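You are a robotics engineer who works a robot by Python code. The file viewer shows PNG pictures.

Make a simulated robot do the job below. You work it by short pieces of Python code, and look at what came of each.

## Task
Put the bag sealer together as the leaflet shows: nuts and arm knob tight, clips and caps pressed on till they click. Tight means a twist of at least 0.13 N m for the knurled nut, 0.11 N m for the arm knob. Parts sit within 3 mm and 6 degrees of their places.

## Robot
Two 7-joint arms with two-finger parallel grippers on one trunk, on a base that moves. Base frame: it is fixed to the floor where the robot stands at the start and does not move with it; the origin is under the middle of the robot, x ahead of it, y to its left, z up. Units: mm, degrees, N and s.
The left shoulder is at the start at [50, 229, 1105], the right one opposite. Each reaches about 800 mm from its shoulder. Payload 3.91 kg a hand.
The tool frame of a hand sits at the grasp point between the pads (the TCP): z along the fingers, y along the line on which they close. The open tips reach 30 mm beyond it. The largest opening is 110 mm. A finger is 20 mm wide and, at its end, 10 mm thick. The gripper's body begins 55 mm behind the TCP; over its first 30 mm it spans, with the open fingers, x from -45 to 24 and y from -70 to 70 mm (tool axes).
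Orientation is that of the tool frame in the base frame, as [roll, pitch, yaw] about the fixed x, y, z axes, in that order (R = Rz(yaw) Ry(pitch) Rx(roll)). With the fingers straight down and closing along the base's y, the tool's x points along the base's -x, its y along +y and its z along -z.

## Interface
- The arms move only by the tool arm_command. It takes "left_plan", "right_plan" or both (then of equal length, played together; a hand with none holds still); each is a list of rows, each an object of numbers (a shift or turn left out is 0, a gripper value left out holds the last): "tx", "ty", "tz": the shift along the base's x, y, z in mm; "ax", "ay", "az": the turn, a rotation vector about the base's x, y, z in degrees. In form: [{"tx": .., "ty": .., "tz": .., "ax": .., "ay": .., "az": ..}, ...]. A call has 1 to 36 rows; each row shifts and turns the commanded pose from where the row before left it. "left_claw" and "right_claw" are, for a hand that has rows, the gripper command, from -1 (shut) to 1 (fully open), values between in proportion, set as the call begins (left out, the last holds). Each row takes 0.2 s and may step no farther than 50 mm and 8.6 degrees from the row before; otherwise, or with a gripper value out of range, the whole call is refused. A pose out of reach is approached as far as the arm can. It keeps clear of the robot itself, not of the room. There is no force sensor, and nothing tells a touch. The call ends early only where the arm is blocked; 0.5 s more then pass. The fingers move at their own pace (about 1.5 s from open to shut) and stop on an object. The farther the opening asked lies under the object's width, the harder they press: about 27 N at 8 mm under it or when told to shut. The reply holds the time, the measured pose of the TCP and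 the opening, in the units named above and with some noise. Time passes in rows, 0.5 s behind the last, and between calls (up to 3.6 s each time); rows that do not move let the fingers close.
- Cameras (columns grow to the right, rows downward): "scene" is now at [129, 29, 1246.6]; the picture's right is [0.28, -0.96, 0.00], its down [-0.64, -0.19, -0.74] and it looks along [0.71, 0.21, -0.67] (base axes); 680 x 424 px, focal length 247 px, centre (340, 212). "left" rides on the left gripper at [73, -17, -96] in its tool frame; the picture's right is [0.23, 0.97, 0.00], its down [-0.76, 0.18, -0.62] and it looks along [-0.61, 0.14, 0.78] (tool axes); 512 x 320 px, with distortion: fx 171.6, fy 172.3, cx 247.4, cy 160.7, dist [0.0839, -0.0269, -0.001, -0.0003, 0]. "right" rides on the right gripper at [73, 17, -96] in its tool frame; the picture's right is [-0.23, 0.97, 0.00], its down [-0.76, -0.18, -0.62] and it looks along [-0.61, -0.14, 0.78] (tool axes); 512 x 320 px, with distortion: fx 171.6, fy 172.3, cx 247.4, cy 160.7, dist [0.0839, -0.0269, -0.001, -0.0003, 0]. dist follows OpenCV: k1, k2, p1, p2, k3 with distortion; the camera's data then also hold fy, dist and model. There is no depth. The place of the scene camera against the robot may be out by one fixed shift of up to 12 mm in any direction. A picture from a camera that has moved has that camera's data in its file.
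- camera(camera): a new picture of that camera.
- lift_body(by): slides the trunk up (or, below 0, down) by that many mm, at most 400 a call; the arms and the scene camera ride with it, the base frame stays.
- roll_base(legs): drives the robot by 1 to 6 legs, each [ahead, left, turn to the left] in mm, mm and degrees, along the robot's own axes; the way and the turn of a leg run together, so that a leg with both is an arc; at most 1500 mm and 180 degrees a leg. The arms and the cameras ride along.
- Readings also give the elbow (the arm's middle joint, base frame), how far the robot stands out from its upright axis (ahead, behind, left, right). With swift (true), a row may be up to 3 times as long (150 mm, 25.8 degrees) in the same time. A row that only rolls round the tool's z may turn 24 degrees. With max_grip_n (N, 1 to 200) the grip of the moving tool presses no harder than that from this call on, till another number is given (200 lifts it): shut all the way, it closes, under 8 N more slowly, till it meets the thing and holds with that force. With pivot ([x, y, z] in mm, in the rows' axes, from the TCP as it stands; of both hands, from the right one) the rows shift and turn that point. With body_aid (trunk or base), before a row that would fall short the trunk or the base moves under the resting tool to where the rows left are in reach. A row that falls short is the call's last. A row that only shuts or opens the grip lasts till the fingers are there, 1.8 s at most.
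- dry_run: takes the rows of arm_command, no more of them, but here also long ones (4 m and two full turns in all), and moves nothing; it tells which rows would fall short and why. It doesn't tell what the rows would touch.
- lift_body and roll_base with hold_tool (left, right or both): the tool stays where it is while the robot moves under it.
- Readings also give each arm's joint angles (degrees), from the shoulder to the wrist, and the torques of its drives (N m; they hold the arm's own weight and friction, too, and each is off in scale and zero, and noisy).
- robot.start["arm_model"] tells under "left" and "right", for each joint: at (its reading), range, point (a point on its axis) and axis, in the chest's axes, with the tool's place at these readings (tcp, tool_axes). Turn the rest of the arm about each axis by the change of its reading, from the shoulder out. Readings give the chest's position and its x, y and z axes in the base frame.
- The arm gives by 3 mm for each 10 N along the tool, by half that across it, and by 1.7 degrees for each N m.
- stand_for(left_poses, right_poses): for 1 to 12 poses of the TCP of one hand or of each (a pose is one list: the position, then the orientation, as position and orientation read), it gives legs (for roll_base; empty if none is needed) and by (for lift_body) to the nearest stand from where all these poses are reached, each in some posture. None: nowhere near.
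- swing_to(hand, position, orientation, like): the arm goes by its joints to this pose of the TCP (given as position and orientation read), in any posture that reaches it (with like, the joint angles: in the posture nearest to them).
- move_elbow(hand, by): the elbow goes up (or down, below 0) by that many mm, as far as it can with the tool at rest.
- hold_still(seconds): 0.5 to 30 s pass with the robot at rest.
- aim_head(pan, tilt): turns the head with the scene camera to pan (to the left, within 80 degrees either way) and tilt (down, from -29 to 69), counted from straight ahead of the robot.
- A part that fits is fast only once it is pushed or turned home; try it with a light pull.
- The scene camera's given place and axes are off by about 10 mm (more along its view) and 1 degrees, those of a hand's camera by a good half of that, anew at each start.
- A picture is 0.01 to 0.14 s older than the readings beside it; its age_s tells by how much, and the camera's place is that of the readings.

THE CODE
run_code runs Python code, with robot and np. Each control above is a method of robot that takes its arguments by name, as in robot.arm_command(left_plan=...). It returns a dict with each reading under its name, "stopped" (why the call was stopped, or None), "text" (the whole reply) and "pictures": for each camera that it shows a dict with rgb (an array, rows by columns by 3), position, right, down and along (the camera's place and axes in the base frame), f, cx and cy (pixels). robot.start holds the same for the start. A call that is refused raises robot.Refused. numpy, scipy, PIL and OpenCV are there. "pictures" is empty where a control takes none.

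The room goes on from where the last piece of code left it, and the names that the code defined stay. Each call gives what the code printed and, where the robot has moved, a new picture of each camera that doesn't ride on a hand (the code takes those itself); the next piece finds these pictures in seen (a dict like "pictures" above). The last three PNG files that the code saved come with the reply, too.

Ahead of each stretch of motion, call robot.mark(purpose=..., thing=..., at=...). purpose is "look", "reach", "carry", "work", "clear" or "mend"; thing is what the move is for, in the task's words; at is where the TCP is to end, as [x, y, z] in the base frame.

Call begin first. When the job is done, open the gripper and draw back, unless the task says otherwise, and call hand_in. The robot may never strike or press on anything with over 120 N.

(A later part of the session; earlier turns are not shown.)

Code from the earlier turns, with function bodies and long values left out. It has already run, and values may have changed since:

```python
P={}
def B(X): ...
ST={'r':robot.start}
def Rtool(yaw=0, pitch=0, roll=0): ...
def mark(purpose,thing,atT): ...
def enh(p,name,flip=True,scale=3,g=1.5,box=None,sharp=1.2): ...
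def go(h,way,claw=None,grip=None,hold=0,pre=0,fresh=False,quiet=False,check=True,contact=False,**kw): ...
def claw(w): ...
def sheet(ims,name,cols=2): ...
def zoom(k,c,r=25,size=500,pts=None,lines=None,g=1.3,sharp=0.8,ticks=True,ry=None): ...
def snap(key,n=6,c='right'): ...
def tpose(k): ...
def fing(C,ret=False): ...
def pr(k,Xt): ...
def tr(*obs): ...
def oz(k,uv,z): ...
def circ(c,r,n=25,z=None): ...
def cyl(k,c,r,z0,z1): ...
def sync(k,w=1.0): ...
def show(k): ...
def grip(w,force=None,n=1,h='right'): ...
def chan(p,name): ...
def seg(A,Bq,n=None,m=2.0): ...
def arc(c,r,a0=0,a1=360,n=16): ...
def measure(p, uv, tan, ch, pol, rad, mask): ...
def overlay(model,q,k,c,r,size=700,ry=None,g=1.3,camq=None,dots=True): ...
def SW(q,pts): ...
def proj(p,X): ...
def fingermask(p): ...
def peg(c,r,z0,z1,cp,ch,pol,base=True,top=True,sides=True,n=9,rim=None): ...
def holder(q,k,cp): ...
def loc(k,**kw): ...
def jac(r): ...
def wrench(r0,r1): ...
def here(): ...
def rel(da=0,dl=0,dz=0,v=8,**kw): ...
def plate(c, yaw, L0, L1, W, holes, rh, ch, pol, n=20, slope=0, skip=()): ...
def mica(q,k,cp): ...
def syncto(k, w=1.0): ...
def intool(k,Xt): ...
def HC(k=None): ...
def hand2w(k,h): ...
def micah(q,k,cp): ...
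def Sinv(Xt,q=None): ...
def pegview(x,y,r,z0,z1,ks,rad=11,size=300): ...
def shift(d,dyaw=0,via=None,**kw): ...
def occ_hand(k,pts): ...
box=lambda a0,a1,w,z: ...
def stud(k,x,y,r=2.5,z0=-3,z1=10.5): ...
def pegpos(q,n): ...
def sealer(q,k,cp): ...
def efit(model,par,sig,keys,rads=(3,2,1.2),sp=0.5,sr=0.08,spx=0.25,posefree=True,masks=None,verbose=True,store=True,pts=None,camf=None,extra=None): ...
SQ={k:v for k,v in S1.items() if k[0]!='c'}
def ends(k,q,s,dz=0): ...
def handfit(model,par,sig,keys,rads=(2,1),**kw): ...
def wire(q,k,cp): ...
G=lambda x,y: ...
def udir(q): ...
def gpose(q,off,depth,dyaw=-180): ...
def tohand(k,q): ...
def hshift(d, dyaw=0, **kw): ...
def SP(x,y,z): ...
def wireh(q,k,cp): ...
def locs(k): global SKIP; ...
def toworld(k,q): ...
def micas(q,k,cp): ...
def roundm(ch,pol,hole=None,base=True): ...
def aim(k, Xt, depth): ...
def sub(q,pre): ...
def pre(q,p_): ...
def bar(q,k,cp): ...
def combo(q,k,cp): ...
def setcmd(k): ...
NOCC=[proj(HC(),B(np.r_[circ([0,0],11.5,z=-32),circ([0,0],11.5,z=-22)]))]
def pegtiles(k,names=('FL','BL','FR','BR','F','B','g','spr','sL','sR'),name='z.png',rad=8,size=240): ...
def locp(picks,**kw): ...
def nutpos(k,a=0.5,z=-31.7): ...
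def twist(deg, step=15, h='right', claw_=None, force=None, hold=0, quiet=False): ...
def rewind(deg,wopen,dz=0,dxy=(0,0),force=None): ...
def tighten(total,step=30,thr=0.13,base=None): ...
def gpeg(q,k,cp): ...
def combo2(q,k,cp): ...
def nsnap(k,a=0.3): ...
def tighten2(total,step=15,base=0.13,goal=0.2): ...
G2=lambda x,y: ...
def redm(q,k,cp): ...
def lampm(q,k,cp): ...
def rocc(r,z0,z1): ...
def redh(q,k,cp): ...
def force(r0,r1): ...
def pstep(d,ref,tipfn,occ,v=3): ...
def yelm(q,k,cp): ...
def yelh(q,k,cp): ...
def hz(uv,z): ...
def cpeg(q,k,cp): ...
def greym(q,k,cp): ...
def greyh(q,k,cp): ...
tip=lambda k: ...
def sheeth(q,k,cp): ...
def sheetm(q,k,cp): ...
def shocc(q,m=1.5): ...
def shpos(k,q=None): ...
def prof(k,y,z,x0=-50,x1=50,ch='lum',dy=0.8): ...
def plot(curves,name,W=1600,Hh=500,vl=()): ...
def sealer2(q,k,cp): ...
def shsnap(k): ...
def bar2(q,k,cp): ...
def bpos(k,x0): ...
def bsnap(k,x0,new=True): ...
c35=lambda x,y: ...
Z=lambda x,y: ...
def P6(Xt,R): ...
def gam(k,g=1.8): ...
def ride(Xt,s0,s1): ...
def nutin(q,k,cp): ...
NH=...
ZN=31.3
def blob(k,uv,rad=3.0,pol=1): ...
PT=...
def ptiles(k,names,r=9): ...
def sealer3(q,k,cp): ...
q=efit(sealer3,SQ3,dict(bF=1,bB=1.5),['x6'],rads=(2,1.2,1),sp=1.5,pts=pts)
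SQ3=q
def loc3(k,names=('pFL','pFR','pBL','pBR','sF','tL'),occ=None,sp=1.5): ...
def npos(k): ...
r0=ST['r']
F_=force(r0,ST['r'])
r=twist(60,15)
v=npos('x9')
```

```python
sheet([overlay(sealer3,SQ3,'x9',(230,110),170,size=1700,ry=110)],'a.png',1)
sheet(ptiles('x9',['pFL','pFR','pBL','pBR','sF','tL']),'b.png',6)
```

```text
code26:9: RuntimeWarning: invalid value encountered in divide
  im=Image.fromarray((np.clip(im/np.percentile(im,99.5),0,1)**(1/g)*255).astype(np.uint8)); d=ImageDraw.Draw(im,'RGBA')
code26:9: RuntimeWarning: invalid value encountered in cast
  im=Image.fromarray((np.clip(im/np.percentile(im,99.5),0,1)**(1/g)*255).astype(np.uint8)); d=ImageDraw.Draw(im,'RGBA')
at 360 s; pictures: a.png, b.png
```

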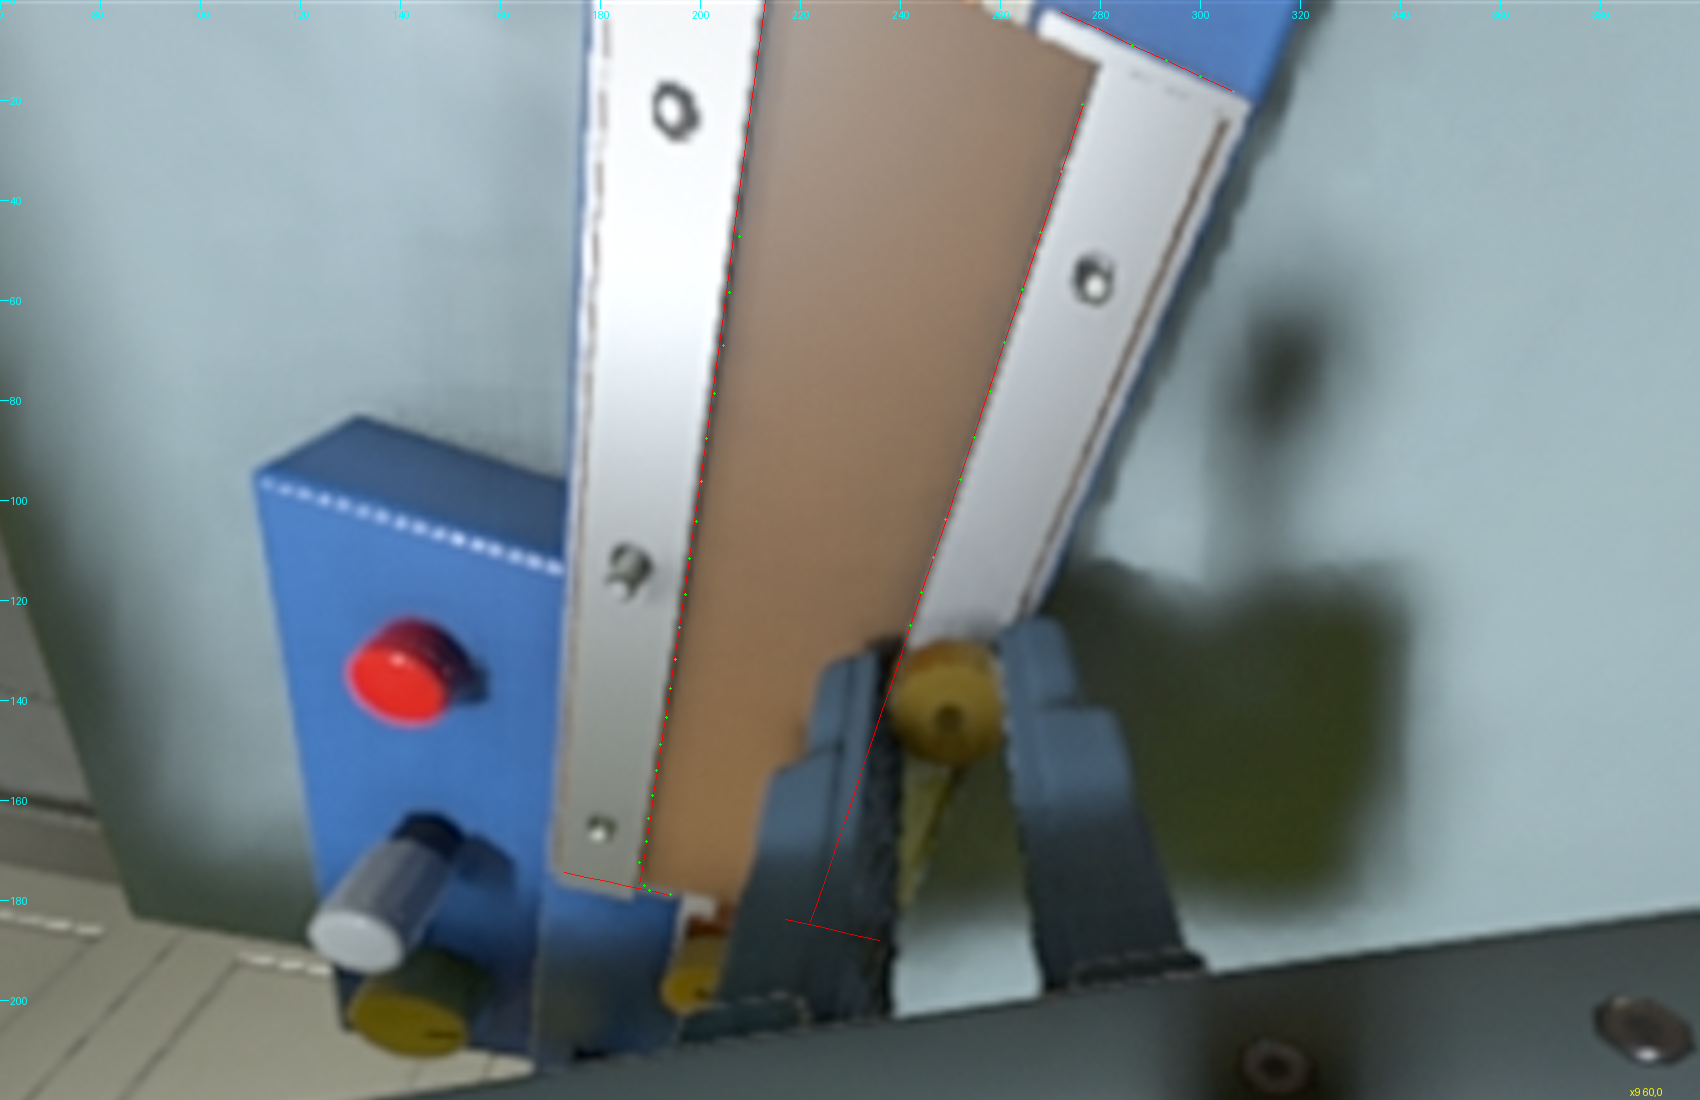

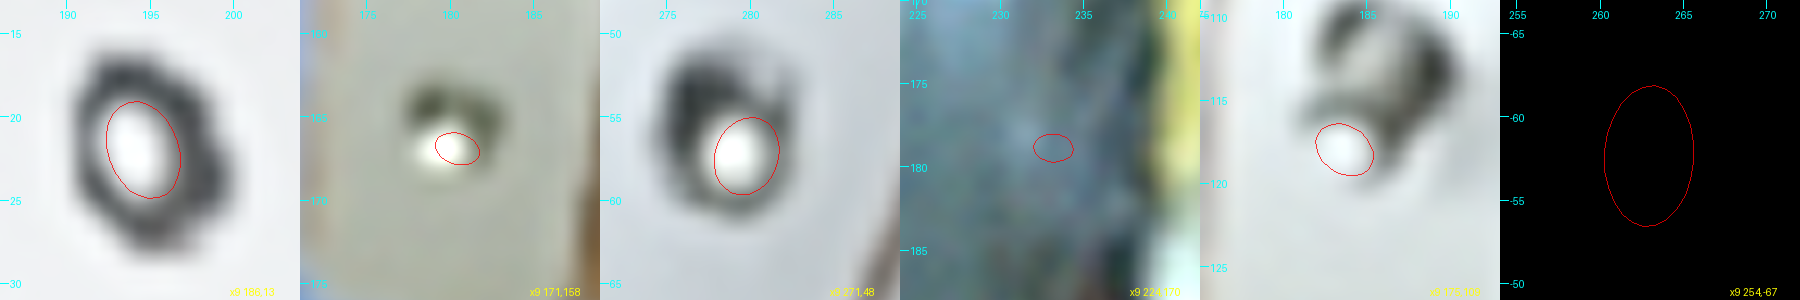

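```python
def sealer4(q,k,cp):
    E=[]; sg=lambda A,Bq,n=8,m=2:seg(SW(q,A),SW(q,Bq),n,m); yn,yf=q['yn'],q['yf']; cx,cy=cp[0]-q['a'],cp[1]-q['l']; zt,zc=q['zt'],q['zc']
    for x0,x1 in((-39,-11.5),(11.5,39)):
        if cy>20: E+=[(sg([x1,yn,0],[x0,yn,0],5),'blue',-1)]
        if cy<-20: E+=[(sg([x0,yf,0],[x1,yf,0],5),'blue',-1)]
    z=zt if cx<q['xc']-10 else zc; E.append((sg([q['xc'],q['yc']-2,z],[q['xc'],-165,z],12),'blue',1))
    z=zt if cy>q['yc']+15 else zc
    if abs(cy-q['yc'])>15: E.append((sg([-46,q['yc'],z],[q['xc']+2,q['yc'],z],6),'blue',1))
    if cx<30: E+=[(sg([q['wb'],yn+4,-4],[q['wb'],128,-4],4),'blue',1)]
    return E
def loc3(k,names=('pFL','pFR','pBL','pBR','sF','tL'),occ=None,sp=1.5,v=True):
    P[k]['occ']=occ if occ is not None else NOCC; P[k].pop('dp',None)
    efit(sealer4,SQ,{},[k],rads=(3,1.5),sp=sp,verbose=False,spx=.4); m=fingermask(P[k]); pts=[]
    for n in names:
        uv=pr(k,[SP(*PT[n])])[0]
        if 5<uv[0]<506 and 5<uv[1]<314 and m[int(uv[1]),int(uv[0])]>0: pts.append((k,(lambda q,n=n:[SW(q,PT[n])]),blob(k,uv,2.5),0.15))
    efit(sealer4,SQ,{},[k],rads=(1.2,1),sp=sp,spx=.4,pts=pts or None,verbose=v)
    if v: show(k)
for k in('x6','x7','x8','x9'):
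    loc3(k); npos(k)
    hq=efit(lambda q,k,cp:nutin(q,k,cp)[1:2],NH,dict(a=2,l=.5),[k],posefree=False,camf=HC,masks={k:np.ones((320,512))},rads=(1.5,1))
```

```text
x6 6 med 0.21 in 1.00 [ 0.48  0.67  0.07 -0.06 -0.03  0.1 ]
  pts 0.1,0.0 -0.0,0.1 0.0,0.3 0.2,0.1 -0.0,-0.3 -0.2,-0.5
x6 TCP [ 613.52 -380.59  909.97] zdir [ -0.09  -0.09 -57.3 ] yaw 1.84 w 18.5 ('cmd-diff', array([0.06, 2.35, 0.38]))
nut [27.55  1.79 23.38]
a=0.80(0.10) l=-0.45(0.10)
  x6 12 med 0.04 in 1.00 
  x7 6 med 0.18 in 1.00 [ 0.54  0.52  1.13 -0.05 -0.04  0.05]
  pts 0.0,0.1 -0.0,0.0 0.1,0.2 0.0,0.1 0.0,-0.3 -0.1,-0.6
x7 TCP [ 614.17 -382.83  905.66] zdir [ -0.06  -0.05 -57.3 ] yaw 1.86 w 18.5 ('cmd-diff', array([0.27, 1.99, 1.38]))
nut [28.18 -0.43 19.08]
a=0.72(0.10) l=-0.46(0.11)
  x7 12 med 0.11 in 1.00 
  x8 6 med 0.08 in 1.00 [ 0.35  0.39  0.04 -0.02 -0.02 -0.  ]
  pts 0.0,0.3 -0.0,0.3 0.1,0.4 -0.1,-0.1 0.0,-0.2 -0.1,-0.3
x8 TCP [ 613.84 -382.75  901.97] zdir [  0.11  -0.2  -57.3 ] yaw 1.84 w 18.5 ('cmd-diff', array([0.04, 1.86, 4.68]))
nut [27.95 -0.43 15.39]
a=0.66(0.11) l=-0.44(0.13)
  x8 12 med 0.17 in 0.83 
  x9 21 med 0.23 in 1.00 [ 0.95  0.75  0.75 -0.06  0.04 -0.  ]
  pts -0.0,-0.0 0.7,-0.2 0.2,0.0 0.5,-0.7
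x9 TCP [ 614.51 -383.22  901.39] zdir [ -0.08  -0.14 -57.3 ] yaw -58.28 w 18.5 ('cmd-diff', array([0.72, 1.39, 1.5 ]))
nut [27.68 -1.28 14.81]
a=0.79(0.13) l=-0.52(0.13)
  x9 10 med 0.28 in 0.80
at 360 s; pictures: none, as the robot has not moved
```

```python
r1=ST['r']
shift([0,0,-2.5],v=1.5,contact=True); print(force(r0,ST['r']),force(r1,ST['r']))
snap('x10'); loc3('x10'); v=npos('x10')
```

```text
rows 4 err T [1.69 1.36 1.01] rot [-0.22 -0.02 -0.2 ]
right T [ 615.48 -383.25  898.4 ] zdir [ 0. -0. -1.] yaw -58.2 w 18.5 q [78.6, 132.2, -90.8, 114.1, -87.0, 78.5, -96.4]
t 360.9 base [112.16 -52.61] 44.0 chest z 1110.1 stopped None
[-4.38  1.03 -1.79] [-1.94  1.06 -0.18]
  x10 21 med 0.28 in 0.95 [ 0.2   0.82 -0.05 -0.08  0.06  0.01]
  pts -0.0,0.0 0.5,-0.3 0.1,-0.0 0.3,-0.2
x10 TCP [ 615.03 -383.44  898.02] zdir [ -0.07  -0.3  -57.3 ] yaw -58.22 w 18.5 ('cmd-diff', array([1.24, 1.17, 0.64]))
nut [28.21 -1.59 11.44]
at 361 s; pictures: scene
```

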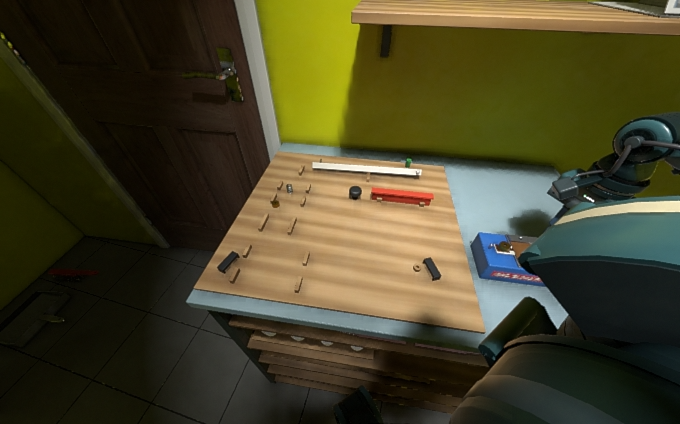

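```python
shift([0.6,-0.1,-3.6],v=1.5,contact=True); print(force(r0,ST['r']))
snap('x11'); loc3('x11'); v=npos('x11')
sheet([zoom('x11',(250,135),30,700,lines=cyl('x11',SP(28,0,0),2.5,860.6,871.5))],'a.png',1)
```

```text
rows 5 err T [1.69 1.85 1.51] rot [-0.22 -0.02 -0.2 ]
right T [ 616.08 -382.86  895.3 ] zdir [ 0. -0. -1.] yaw -58.2 w 18.5 q [78.7, 132.1, -91.4, 114.0, -87.2, 78.0, -96.5]
t 362.0 base [112.2  -52.51] 44.0 chest z 1110.2 stopped None
[-4.92  0.74 -3.88]
  x11 21 med 0.35 in 0.95 [ 1.17 -0.02 -0.24 -0.09  0.05 -0.13]
  pts 0.1,-0.2 0.5,-0.1 0.1,0.0 0.5,-0.9
x11 TCP [ 615.48 -383.68  895.3 ] zdir [ -0.11  -0.24 -57.3 ] yaw -58.22 w 18.5 ('cmd-diff', array([1.09, 1.03, 1.51]))
nut [28.63 -1.81  8.72]
at 362 s; pictures: scene, a.png
```

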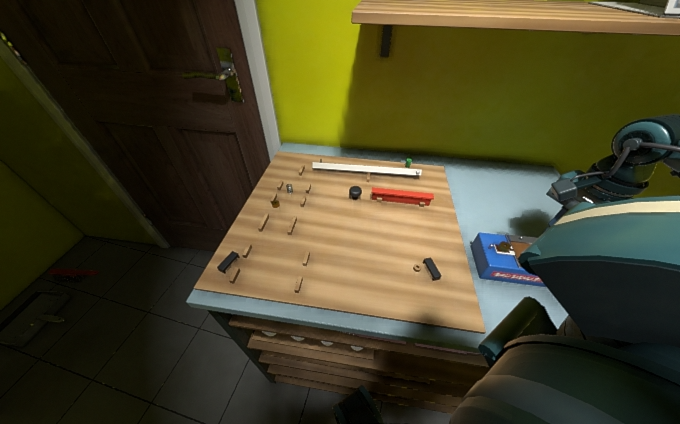

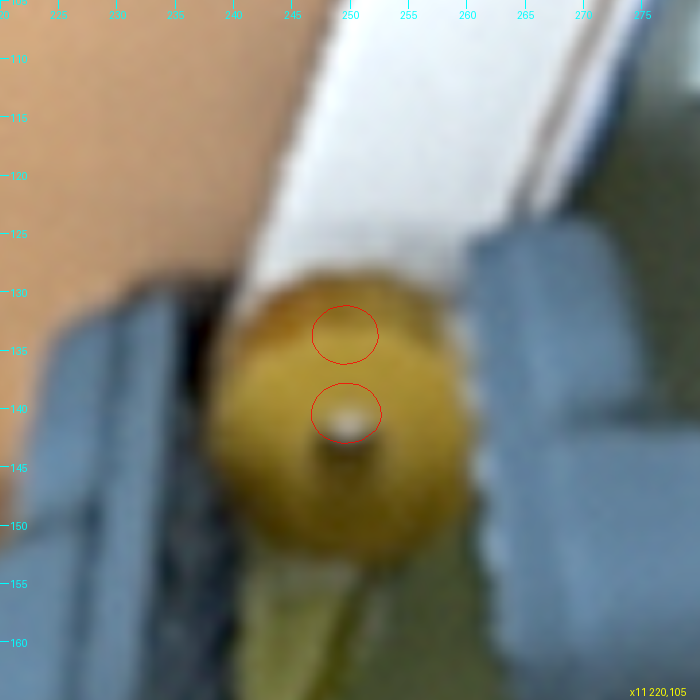

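```python
shift([0,0,-1.3],v=1.5,contact=True,quiet=True); print(force(r0,ST['r']))
r=twist(128,21); print(force(r0,r))
r=twist(126,21); print(force(r0,r))
snap('x12'); loc3('x12'); v=npos('x12')
sheet([zoom('x12',(250,135),30,700,lines=cyl('x12',SP(28,0,0),2.5,860.6,871.5))],'a.png',1)
```

```text
[-2.5   1.72 -5.7 ]
twist 128 err [0.15 1.31 2.91] rot [ 0.09 -0.11 -0.4 ] z 895.4 w 18.6 q7 31.6 tq [-3.71, 2.22, 6.94, -1.31, 0.26, 0.2, 0.19] 
[-1.17  0.14 -4.58]
twist 126 err [-0.03  2.15  2.41] rot [-0.07 -0.07 -0.4 ] z 894.9 w 18.6 q7 157.4 tq [-4.24, 4.69, 5.94, -0.92, 0.35, 0.83, 0.17] 
[-4.87 -1.13 -3.03]
  x12 8 med 0.29 in 0.88 [ 1.57  0.91 -0.34 -0.02 -0.03 -0.04]
  pts -0.1,0.1 -0.0,-0.6 -0.2,0.4 0.7,-0.1 -0.0,-0.4
x12 TCP [ 615.68 -382.3   894.14] zdir [  0.04  -0.03 -57.3 ] yaw 47.57 w 18.6 ('cmd-diff', array([1.29, 2.42, 1.66]))
nut [29.9   0.8   7.56]
at 366 s; pictures: scene, a.png
```

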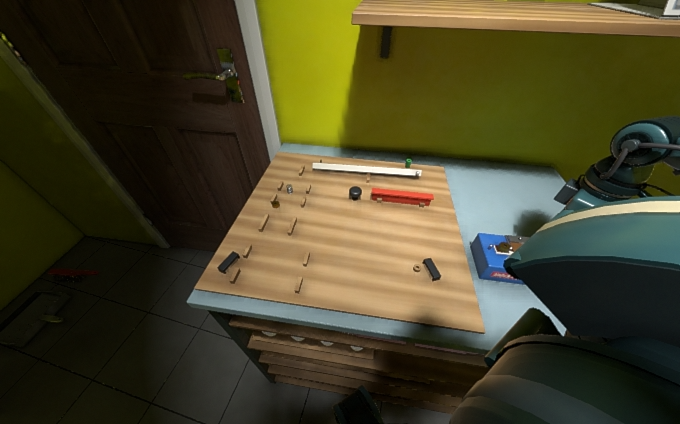

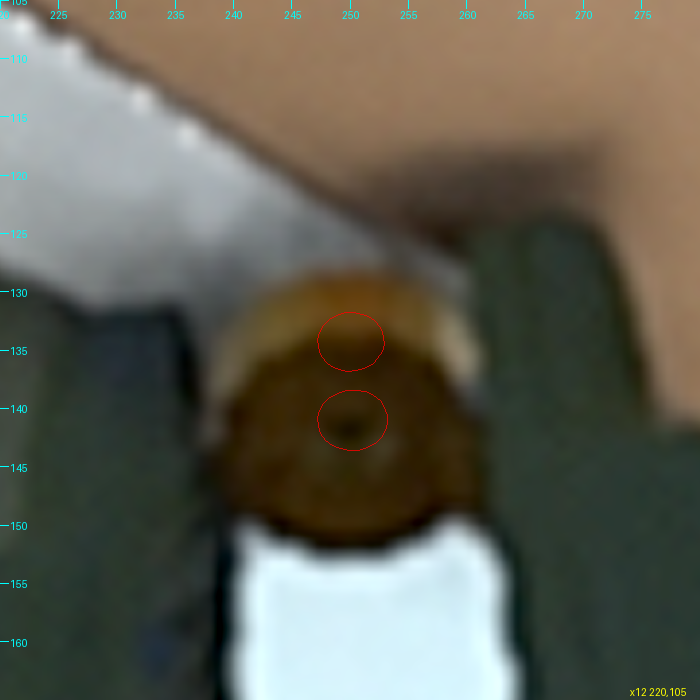

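```python
for i in range(2):
    rewind(317,24.5,force=20)
    r=twist(317,23); print(force(r0,r))
snap('x13'); loc3('x13')
sheet([zoom('x13',(250,135),30,700,lines=cyl('x13',SP(28,0,0),2.5,860.6,871.5)+cyl('x13',SP(28,0,0),9.5,860.6,872.5),g=2)],'a.png',1)
```

```text
twist -317 err [-0.61  2.07  1.71] rot [0.1  0.01 0.1 ] z 894.2 w 24.6 q7 -159.8 tq [-3.69, 1.65, 8.51, -1.57, 0.12, 0.15, 0.15] 
w 19.0 t 371.6 tq [-3.09, 2.12, 8.66, -1.26, 0.1, 0.05, 0.12] None
twist 317 err [0.73 1.39 0.81] rot [-0.36  0.05 -0.2 ] z 893.3 w 19.0 q7 157.4 tq [-1.91, 4.29, 9.11, -0.81, 0.43, -0.02, 0.16] 
[-1.08  1.47  4.5 ]
twist -317 err [0.1  2.2  1.81] rot [0.2  0.02 0.  ] z 894.3 w 24.9 q7 -159.8 tq [-2.61, 1.55, 8.5, -1.66, 0.02, -0.03, 0.09] 
w 19.0 t 380.3 tq [-3.12, 2.06, 8.76, -1.32, 0.07, 0.02, 0.08] None
twist 317 err [0.34 1.99 1.91] rot [-0.28 -0.01 -0.2 ] z 894.4 w 19.0 q7 157.4 tq [-2.88, 3.84, 8.29, -0.47, 0.48, 0.05, 0.13] 
[-1.62  1.64  1.32]
  x13 8 med 0.18 in 1.00 [ 0.67  0.5  -1.1  -0.03 -0.02  0.01]
  pts -0.3,0.1 -0.9,-0.0 -0.9,0.4 0.2,-0.1 -0.0,-0.4
x13 TCP [ 615.28 -382.38  892.85] zdir [ -0.04  -0.37 -57.3 ] yaw 47.86 w 19.0 ('cmd-diff', array([0.88, 2.33, 0.36]))
at 384 s; pictures: scene, a.png
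```

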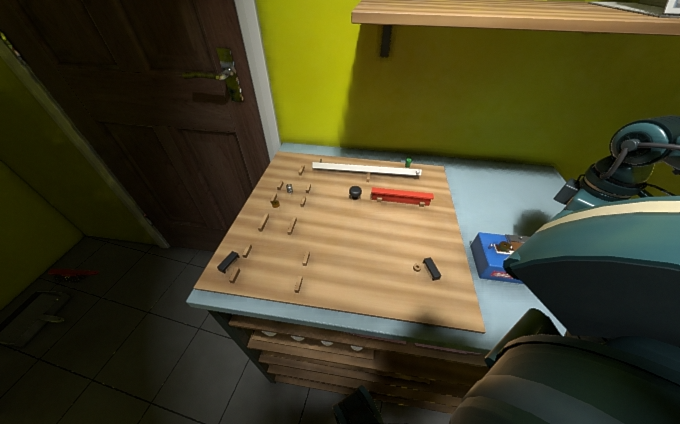

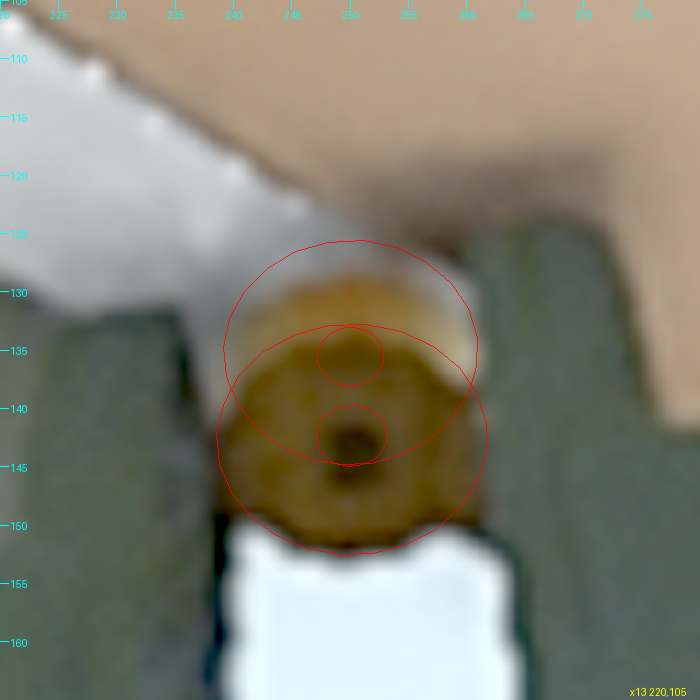

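```python
rewind(317,24.5,dz=-0.8,force=200)
r=twist(200,23); print(force(r0,r))
if r['right_joint torques'][6]<0.24:
    r=twist(117,20); print(force(r0,r))
snap('x14'); loc3('x14')
sheet([zoom('x14',(250,135),30,700,lines=cyl('x14',SP(28,0,0),2.5,860.6,871.5)+cyl('x14',SP(28,0,0),9.2,860.6,872.5),g=2)],'a.png',1)
```

```text
twist -317 err [-0.62  2.29  1.71] rot [ 0.21 -0.08  0.1 ] z 893.4 w 23.9 q7 -159.8 tq [-3.51, 2.46, 8.74, -1.38, 0.13, 0.07, 0.07] 
w 18.9 t 388.5 tq [-3.1, 1.37, 8.43, -1.01, 0.21, -0.01, 0.07] None
twist 200 err [0.77 1.48 1.31] rot [-0.22 -0.04 -0.3 ] z 893.0 w 18.9 q7 40.7 tq [-3.79, 3.71, 7.58, -1.05, 0.16, 0.58, 0.15] 
[-3.1  -0.83 -0.47]
twist 117 err [0.43 1.19 1.11] rot [ 0.05  0.5  -0.1 ] z 892.8 w 18.9 q7 157.0 tq [-1.97, 3.86, 9.15, -1.1, 0.5, -0.02, 0.05] 
[-0.94  1.51  4.4 ]
  x14 8 med 0.54 in 1.00 [ 0.47  0.29 -0.55 -0.02 -0.01  0.03]
  pts -0.1,0.4 -0.2,-0.6 -0.7,0.3 0.7,-0.1 -0.0,-0.3
x14 TCP [ 615.38 -382.74  891.44] zdir [ -0.46   0.01 -57.3 ] yaw 47.89 w 18.9 ('cmd-diff', array([ 0.99,  1.97, -0.25]))
at 393 s; pictures: scene, a.png
```

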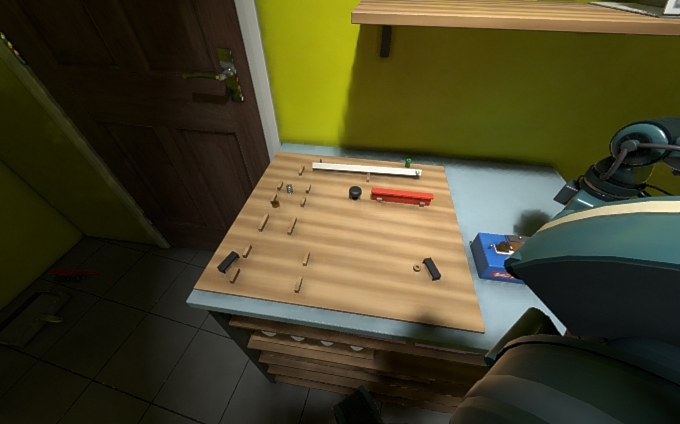

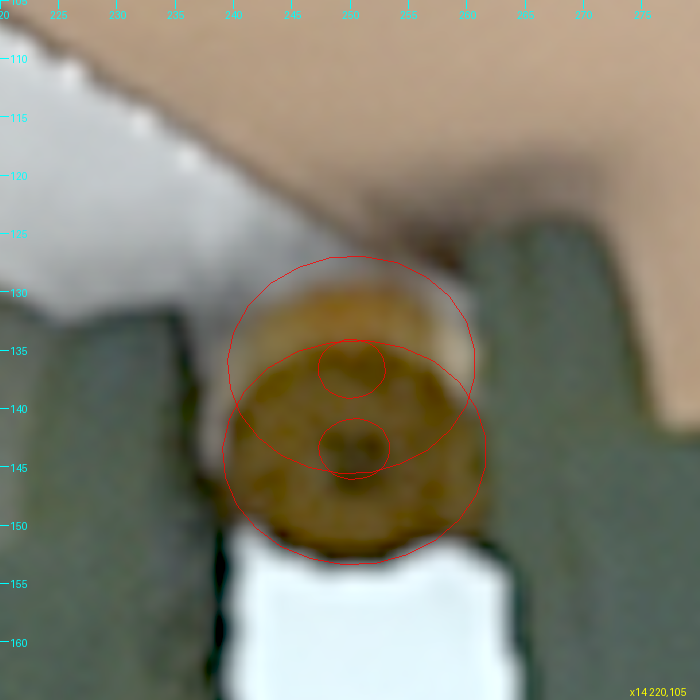

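```python
rewind(317,24.5,dz=-0.3,force=200)
def runto(first,total,step=30,thr=0.24):
    done=0; s=first
    while done<total-1:
        s=min(s,total-done); r=twist(s,21); done+=s
        if r['right_joint torques'][6]>thr: return done,True
        s=step
    return done,False
print(runto(130,317,35))
```

```text
twist -317 err [0.52 1.15 0.41] rot [0.2  0.02 0.2 ] z 891.8 w 24.9 q7 -160.1 tq [-3.61, 2.5, 8.41, -1.52, 0.04, 0.08, 0.11] 
w 18.9 t 397.5 tq [-3.36, 2.58, 9.12, -1.42, -0.02, -0.04, 0.19] None
twist 130 err [-0.14  3.17  1.41] rot [ 0.02 -0.14 -0.1 ] z 892.8 w 18.9 q7 -29.4 tq [-3.8, 4.03, 9.09, -1.27, 0.16, 0.49, 0.17] 
twist 35 err [0.   3.   1.31] rot [-0.15 -0.16 -0.5 ] z 892.7 w 18.9 q7 6.0 tq [-3.8, 3.85, 8.72, -1.23, 0.06, 0.67, 0.17] 
twist 35 err [0.07 2.65 1.31] rot [-0.15 -0.17 -0.1 ] z 892.7 w 18.9 q7 40.7 tq [-3.42, 4.16, 8.68, -1.39, 0.18, 0.59, 0.1] 
twist 35 err [0.1  1.44 0.21] rot [-0.23 -0.19 -0.3 ] z 891.6 w 18.9 q7 75.7 tq [-2.92, 4.22, 8.41, -0.64, 0.47, 0.71, 0.16] 
twist 35 err [0.4  1.64 1.11] rot [ 0.11 -0.09 -0.1 ] z 892.5 w 17.8 q7 110.3 tq [-3.51, 4.02, 7.79, -1.8, -0.12, 0.17, 0.16] 
twist 35 err [0.68 1.52 1.11] rot [-0.05 -0.09  0.1 ] z 892.5 w 18.2 q7 144.8 tq [-2.87, 4.65, 9.19, -1.78, 0.04, 0.03, 0.39] 
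(305, True)
at 404 s; pictures: scene
```

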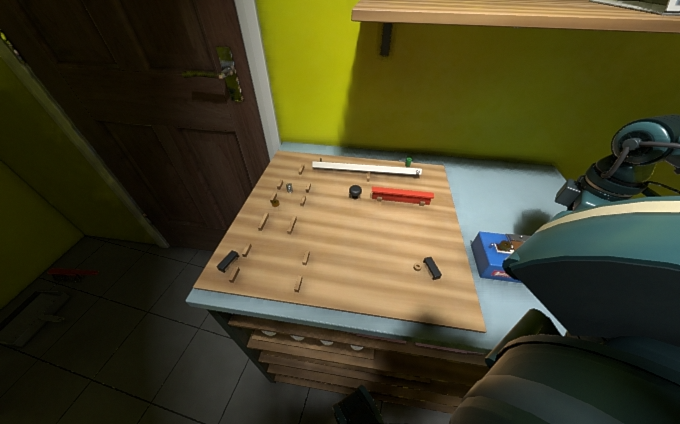

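```python
def tq7(n=8):
    v=[robot.camera(camera='right')['right_joint torques'][6] for i in range(n)]; print(v,np.mean(v)); return np.mean(v)
tq7()
snap('x15'); loc3('x15')
sheet([zoom('x15',(250,135),30,700,lines=cyl('x15',SP(28,0,0),2.5,860.6,871.5)+cyl('x15',SP(28,0,0),9.2,860.6,872.5),g=2)],'a.png',1)
```

```text
Traceback (most recent call last):
  File "code174", line 3, in <module>
    tq7()
    ~~~^^
  File "code174", line 2, in tq7
    v=[robot.camera(camera='right')['right_joint torques'][6] for i in range(n)]; print(v,np.mean(v)); return np.mean(v)
       ~~~~~~~~~~~~~~~~~~~~~~~~~~~~^^^^^^^^^^^^^^^^^^^^^^^
KeyError: 'right_joint torques'
at 404 s; pictures: none, as the robot has not moved
```

```python
r=twist(8,15)
snap('x15'); loc3('x15')
sheet([zoom('x15',(250,135),30,700,lines=cyl('x15',SP(28,0,0),2.5,860.6,871.5)+cyl('x15',SP(28,0,0),9.2,860.6,872.5),g=2)],'a.png',1)
# nut 3 and the rest beside it
print(tr(('x1',c35(359,594)),('w1',c35(1186,231)),('w2',c35(1241,263)),('x4',c35(1208,469))))
print('rest near corners',oz('w1',c35(1228,174),821),oz('w1',c35(1226,126),821),oz('w2',c35(1296,197),821),oz('w2',c35(1295,148),821),'far',oz('w2',c35(1486,133),821))
print('bar rest',oz('w2',c35(1030,296),821),oz('w2',c35(1028,254),821))
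```

```text
twist 8 err [0.47 1.29 1.31] rot [-0.12 -0.16  0.5 ] z 892.7 w 18.3 q7 152.7 tq [-3.32, 4.41, 9.09, -1.89, 0.19, 0.64, 0.32] 
  x15 7 med 0.21 in 1.00 [ 0.47  0.48 -0.51 -0.02 -0.03 -0.03]
  pts -0.2,0.1 -1.0,0.1 0.6,-0.3 0.0,-0.4
x15 TCP [ 615.43 -382.29  891.71] zdir [  0.16  -0.11 -57.3 ] yaw 52.47 w 18.3 ('cmd-diff', array([1.04, 2.42, 0.32]))
[671.28 224.17 819.88] [0.5, 0.7, 0.3, 0.7]
[671.28 224.17 819.88]
rest near corners [678.65 232.95 821.  ] [676.93 241.55 821.  ] [678.47 233.28 821.  ] [676.68 240.9  821.  ] far [706.7  235.63 821.  ]
bar rest [632.46 228.04 821.  ] [632.38 235.55 821.  ]
at 405 s; pictures: scene, a.png
```

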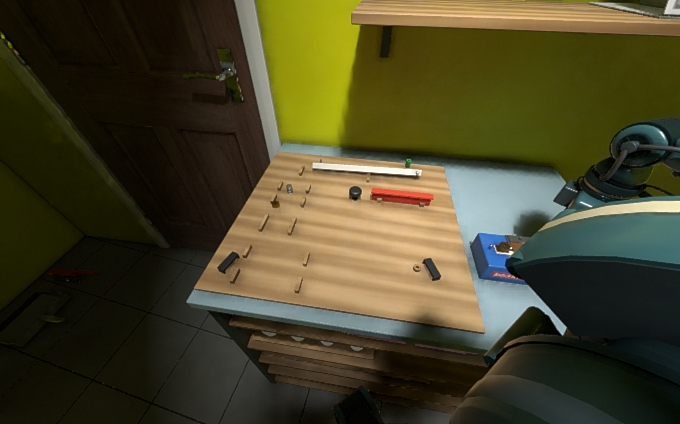

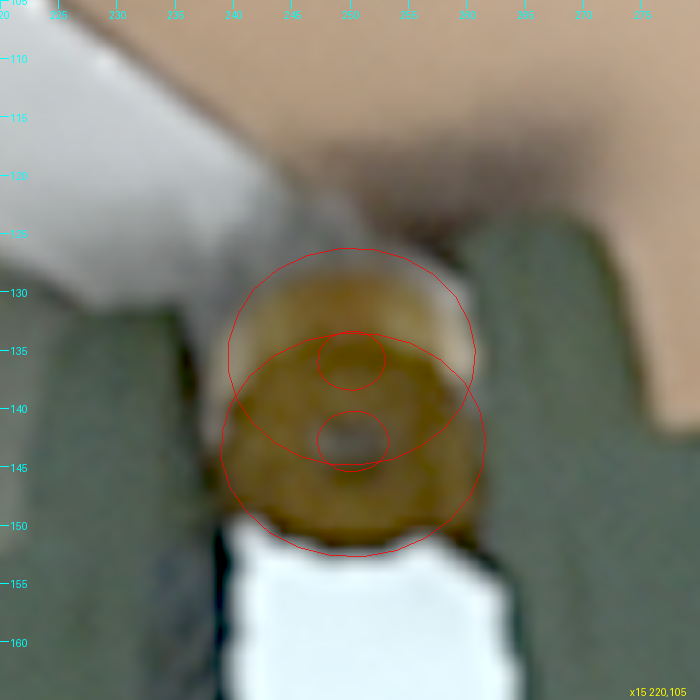

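```python
r=twist(10,15,hold=1)
```

```text
twist 10 err [0.3  1.14 1.51] rot [-0.07 -0.07  0.4 ] z 892.9 w 19.2 q7 162.8 tq [-3.07, 4.45, 9.6, -2.06, 0.15, -0.03, 0.29]
at 405 s; pictures: scene
```

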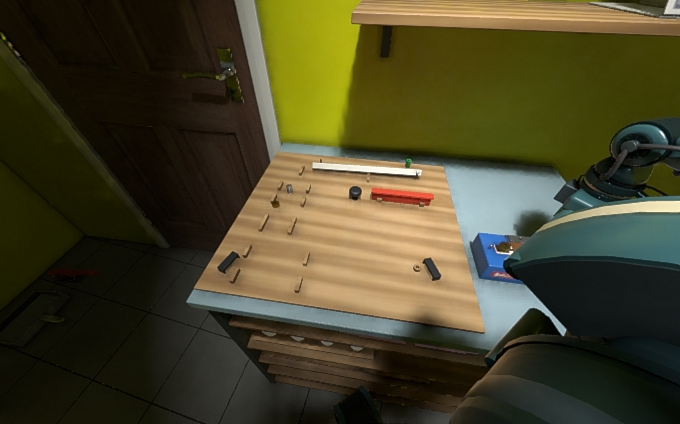

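```python
mark('clear','knurled nut',here()+[0,0,40])
grip(28,n=1)
N3=np.array([671.3,224.2,839.8]); mark('reach','last knurled nut',N3)
h0=here()
go('right',[(B(h0+[0,0,35]),None,22),(B([635,-100,930]),Rtool(135),36),(B([668,195,905]),Rtool(-135),36),(B(N3+[0,0,33]),Rtool(-135),18)],hold=1,blend=25,w=8.3)
snap('y1'); show('y1')
NM=roundm('b',-1,hole=('lum',-1),base=False)
q=efit(NM,dict(a=N3[0],l=N3[1],r=9.5,z0=808.4,z1=820.2,ri=2.6),dict(a=2,l=2,r=.3,ri=.3),['y1'],posefree=False,rads=(3,2,1))
sheet([overlay(NM,q,'y1',(250,125),50,size=1000)],'a.png',1); enh(P['y1'],'b.png',False,3.5,g=1.5)
```

```text
w 27.9 t 406.4 tq [-3.0, 3.67, 7.98, -2.04, 0.0, -0.01, 0.16] None
rows 29 err T [-0.25  2.31  0.9 ] rot [ 0.07 -0.21 -0.  ]
right T [671.05 226.51 873.7 ] zdir [ 0.  0. -1.] yaw -135.0 w 27.9 q [79.2, 24.4, -77.0, 60.3, -103.0, 92.1, 33.6]
t 412.5 base [112.07 -52.57] 44.0 chest z 1106.1 stopped None
y1 TCP [670.28 226.29 873.62] zdir [  0.28   0.14 -57.3 ] yaw -134.99 w 27.9 ('cmd-diff', array([-1.02,  2.09,  0.82]))
a=671.90(0.12) l=225.06(0.11) r=9.50(0.30) ri=2.31(0.08)
  y1 10 med 0.05 in 1.00
at 413 s; pictures: scene, a.png, b.png
```

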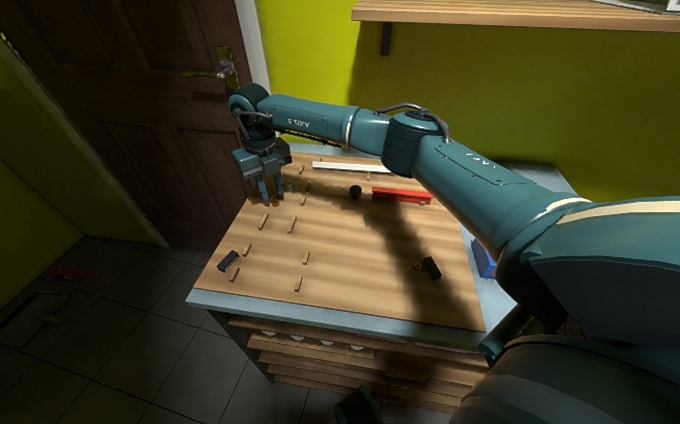

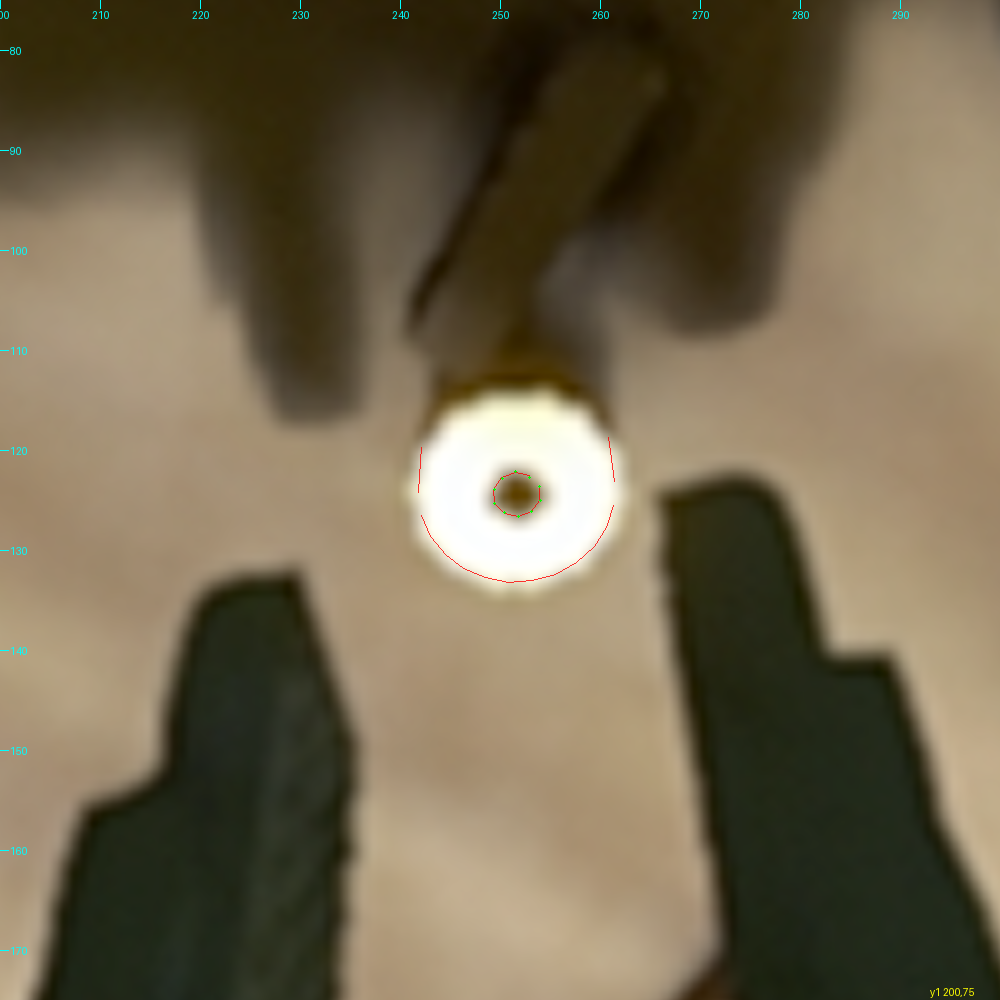

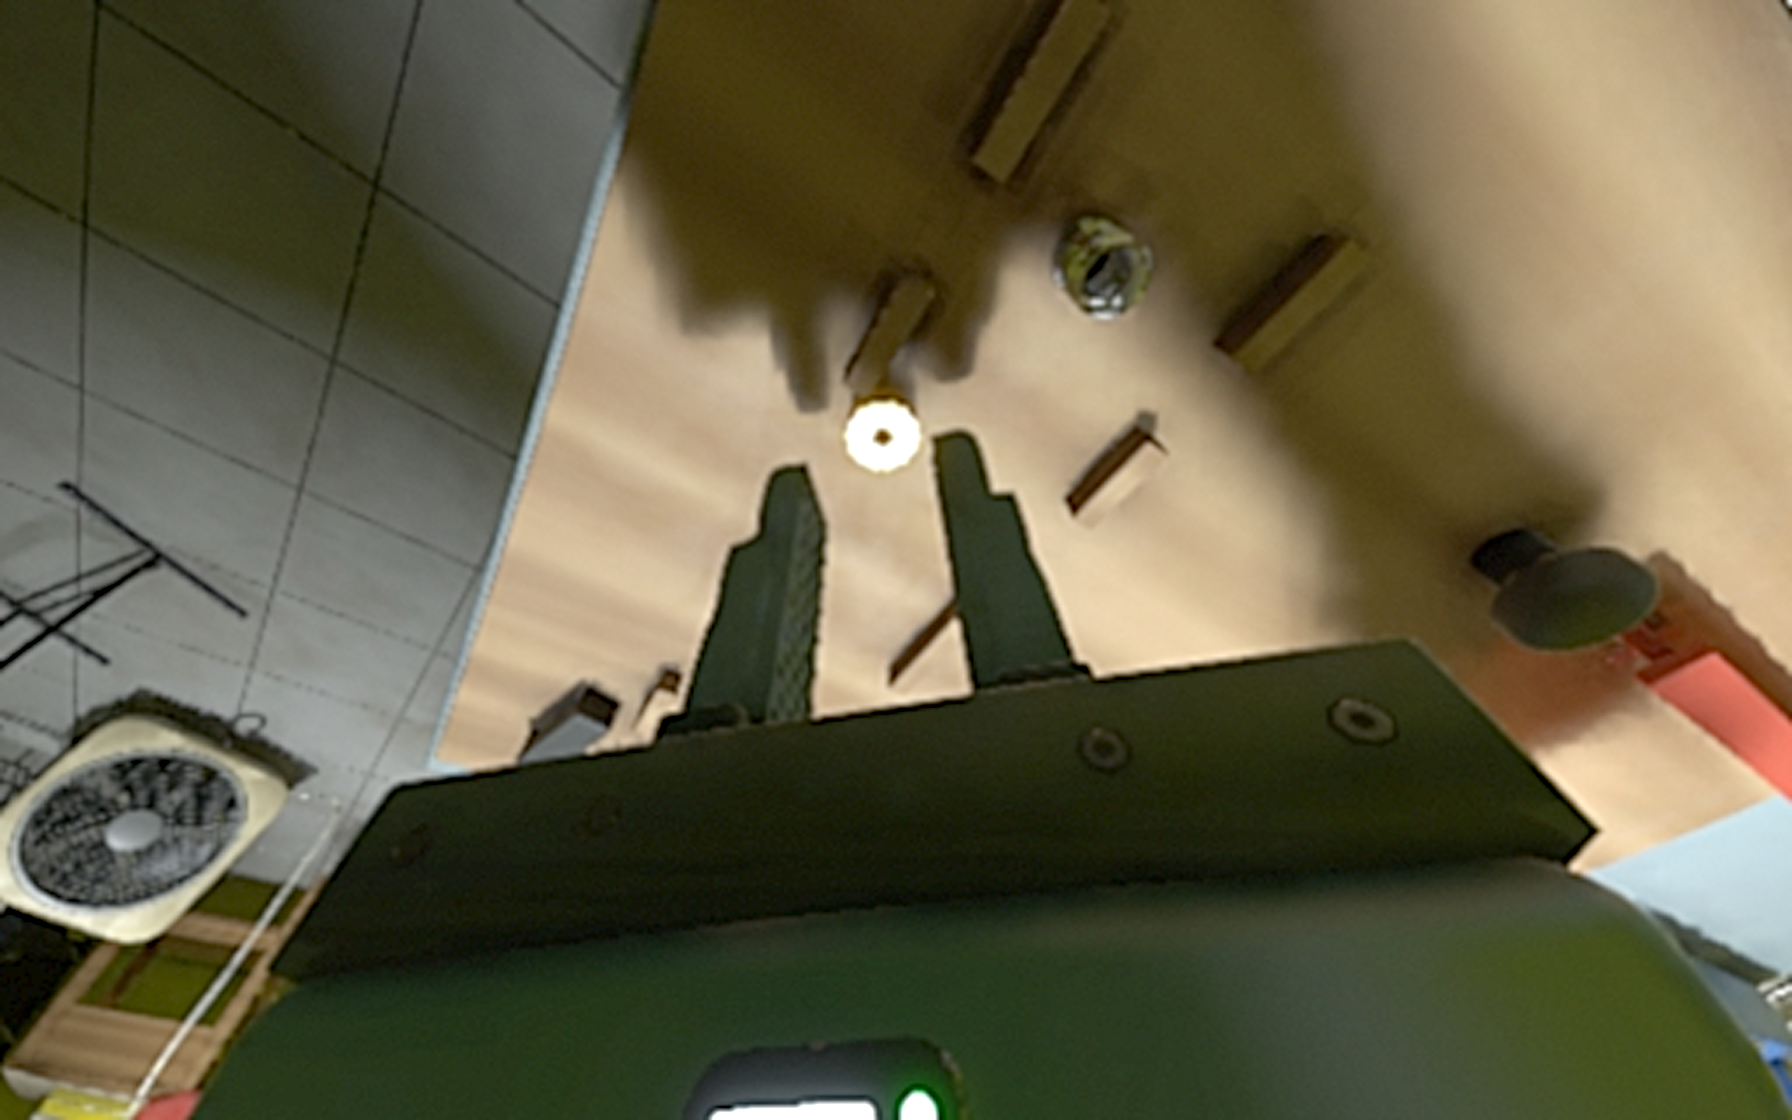

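```python
r0=ST['r']
shift([1.6,-1.25,-33.6],via=[1.6,-1.25,-18],v=14,blend=8,hold=0,claw=claw(26)); print(force(r0,ST['r']))
snap('y2'); show('y2')
holem=lambda q,k,cp:[(arc([q['a'],q['l'],q['z1']],q['ri'],0,360,12),'lum',-1)]
def nhole(k,q0):
    return efit(holem,q0,dict(a=2,l=1,ri=.3),[k],posefree=False,camf=HC,masks={k:np.ones((320,512))},rads=(2,1.2,1))
zt=tpose('y2')[0][2]; NH=nhole('y2',dict(a=0,l=0,z1=820.2-zt,ri=2.5,r=9.5,z0=808.4-zt)); print(NH)
sheet([overlay(nutin,NH,'y2',(250,135),35,size=800,camq=HC(),g=1.6)],'a.png',1)
```

```text
rows 4 err T [-1.15  0.87  0.7 ] rot [ 0.07 -0.21 -0.  ]
right T [671.75 223.82 839.9 ] zdir [ 0.  0. -1.] yaw -135.0 w 25.9 q [76.3, 23.9, -78.0, 58.8, -104.2, 88.6, 32.7]
t 413.7 base [112.07 -52.57] 44.0 chest z 1106.1 stopped None
[-0.08 -0.34  0.55]
y2 TCP [671.74 224.44 839.05] zdir [  0.29   0.14 -57.3 ] yaw -134.98 w 25.9 ('cmd-diff', array([-1.16,  1.49, -0.15]))
a=0.71(0.17) l=-0.34(0.14) ri=2.36(0.11)
  y2 9 med 0.24 in 0.89 
{'a': np.float64(0.7086194517392251), 'l': np.float64(-0.3379365106429768), 'z1': np.float64(-18.850487928463394), 'ri': np.float64(2.364017493736843), 'r': 9.5, 'z0': np.float64(-30.650487928463463)}
at 414 s; pictures: scene, a.png
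```

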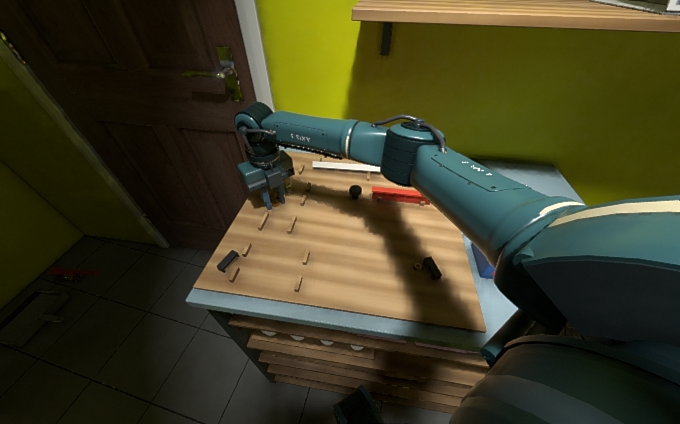

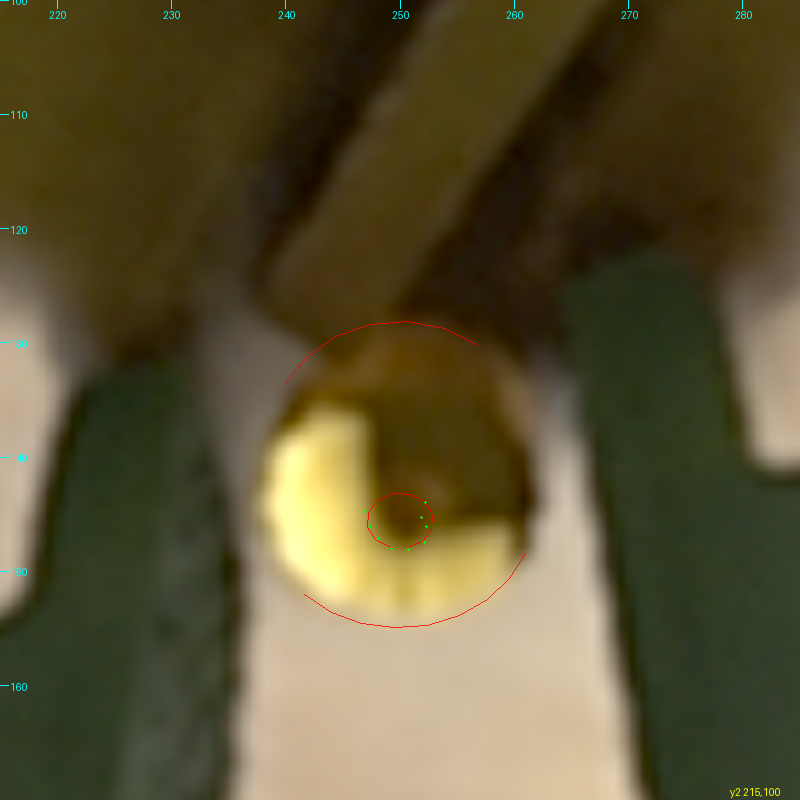

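```python
grip(0,200)
mark('carry','last knurled nut',SP(-28,0,40))
ZN=30.9
Xs=SP(-28,0,16.2+6+ZN); Rn=Rtool(1)
h0=here()
go('right',[(B(h0+[0,0,38]),None,18),(B([620,-60,925]),Rtool(-65),32),(B(Xs+[3,25,14]),Rn,32),(B(Xs+[0,-2,-0.5]),Rn,14)],hold=1,blend=22,w=8.3)
snap('y3'); loc3('y3',names=('pFL','pFR','pBL','pBR','tL'))
NH=nhole('y3',dict(NH,a=0,z1=-19.1,z0=-ZN)); v=npos('y3')
sheet([overlay(nutin,NH,'y3',(250,135),30,size=700,camq=HC(),g=1.6),zoom('y3',(250,135),30,700,lines=cyl('y3',SP(-28,0,0),2.5,860.6,871.5))],'a.png',2)
enh(P['y3'],'b.png',False,3.5,g=1.3)
```

```text
w 17.7 t 414.3 tq [18.73, 0.24, 7.49, -0.24, 0.02, 0.02, 0.09] None
rows 26 err T [-1.46  2.55  1.01] rot [ 0.   0.  -0.2]
right T [ 557.26 -382.98  908.9 ] zdir [-0.  0. -1.] yaw 0.8 w 17.7 q [78.2, 143.0, -90.4, 124.5, -86.5, 78.5, -155.8]
t 419.7 base [112.11 -52.48] 44.0 chest z 1110.3 stopped None
  y3 21 med 0.33 in 0.81 [ 1.26  0.91 -1.04 -0.   -0.03  0.07]
  pts 0.0,-0.4 -1.0,-0.5 -0.1,0.0 0.2,-0.8
y3 TCP [ 559.95 -382.73  907.85] zdir [  0.    -0.02 -57.3 ] yaw 0.90 w 17.7 ('cmd-diff', array([ 1.23,  2.8 , -0.04]))
a=-0.53(0.14) l=0.12(0.10) ri=2.24(0.08)
  y3 9 med 0.07 in 1.00 
nut [-27.3    0.9   21.66]
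at 420 s; pictures: scene, a.png, b.png
```

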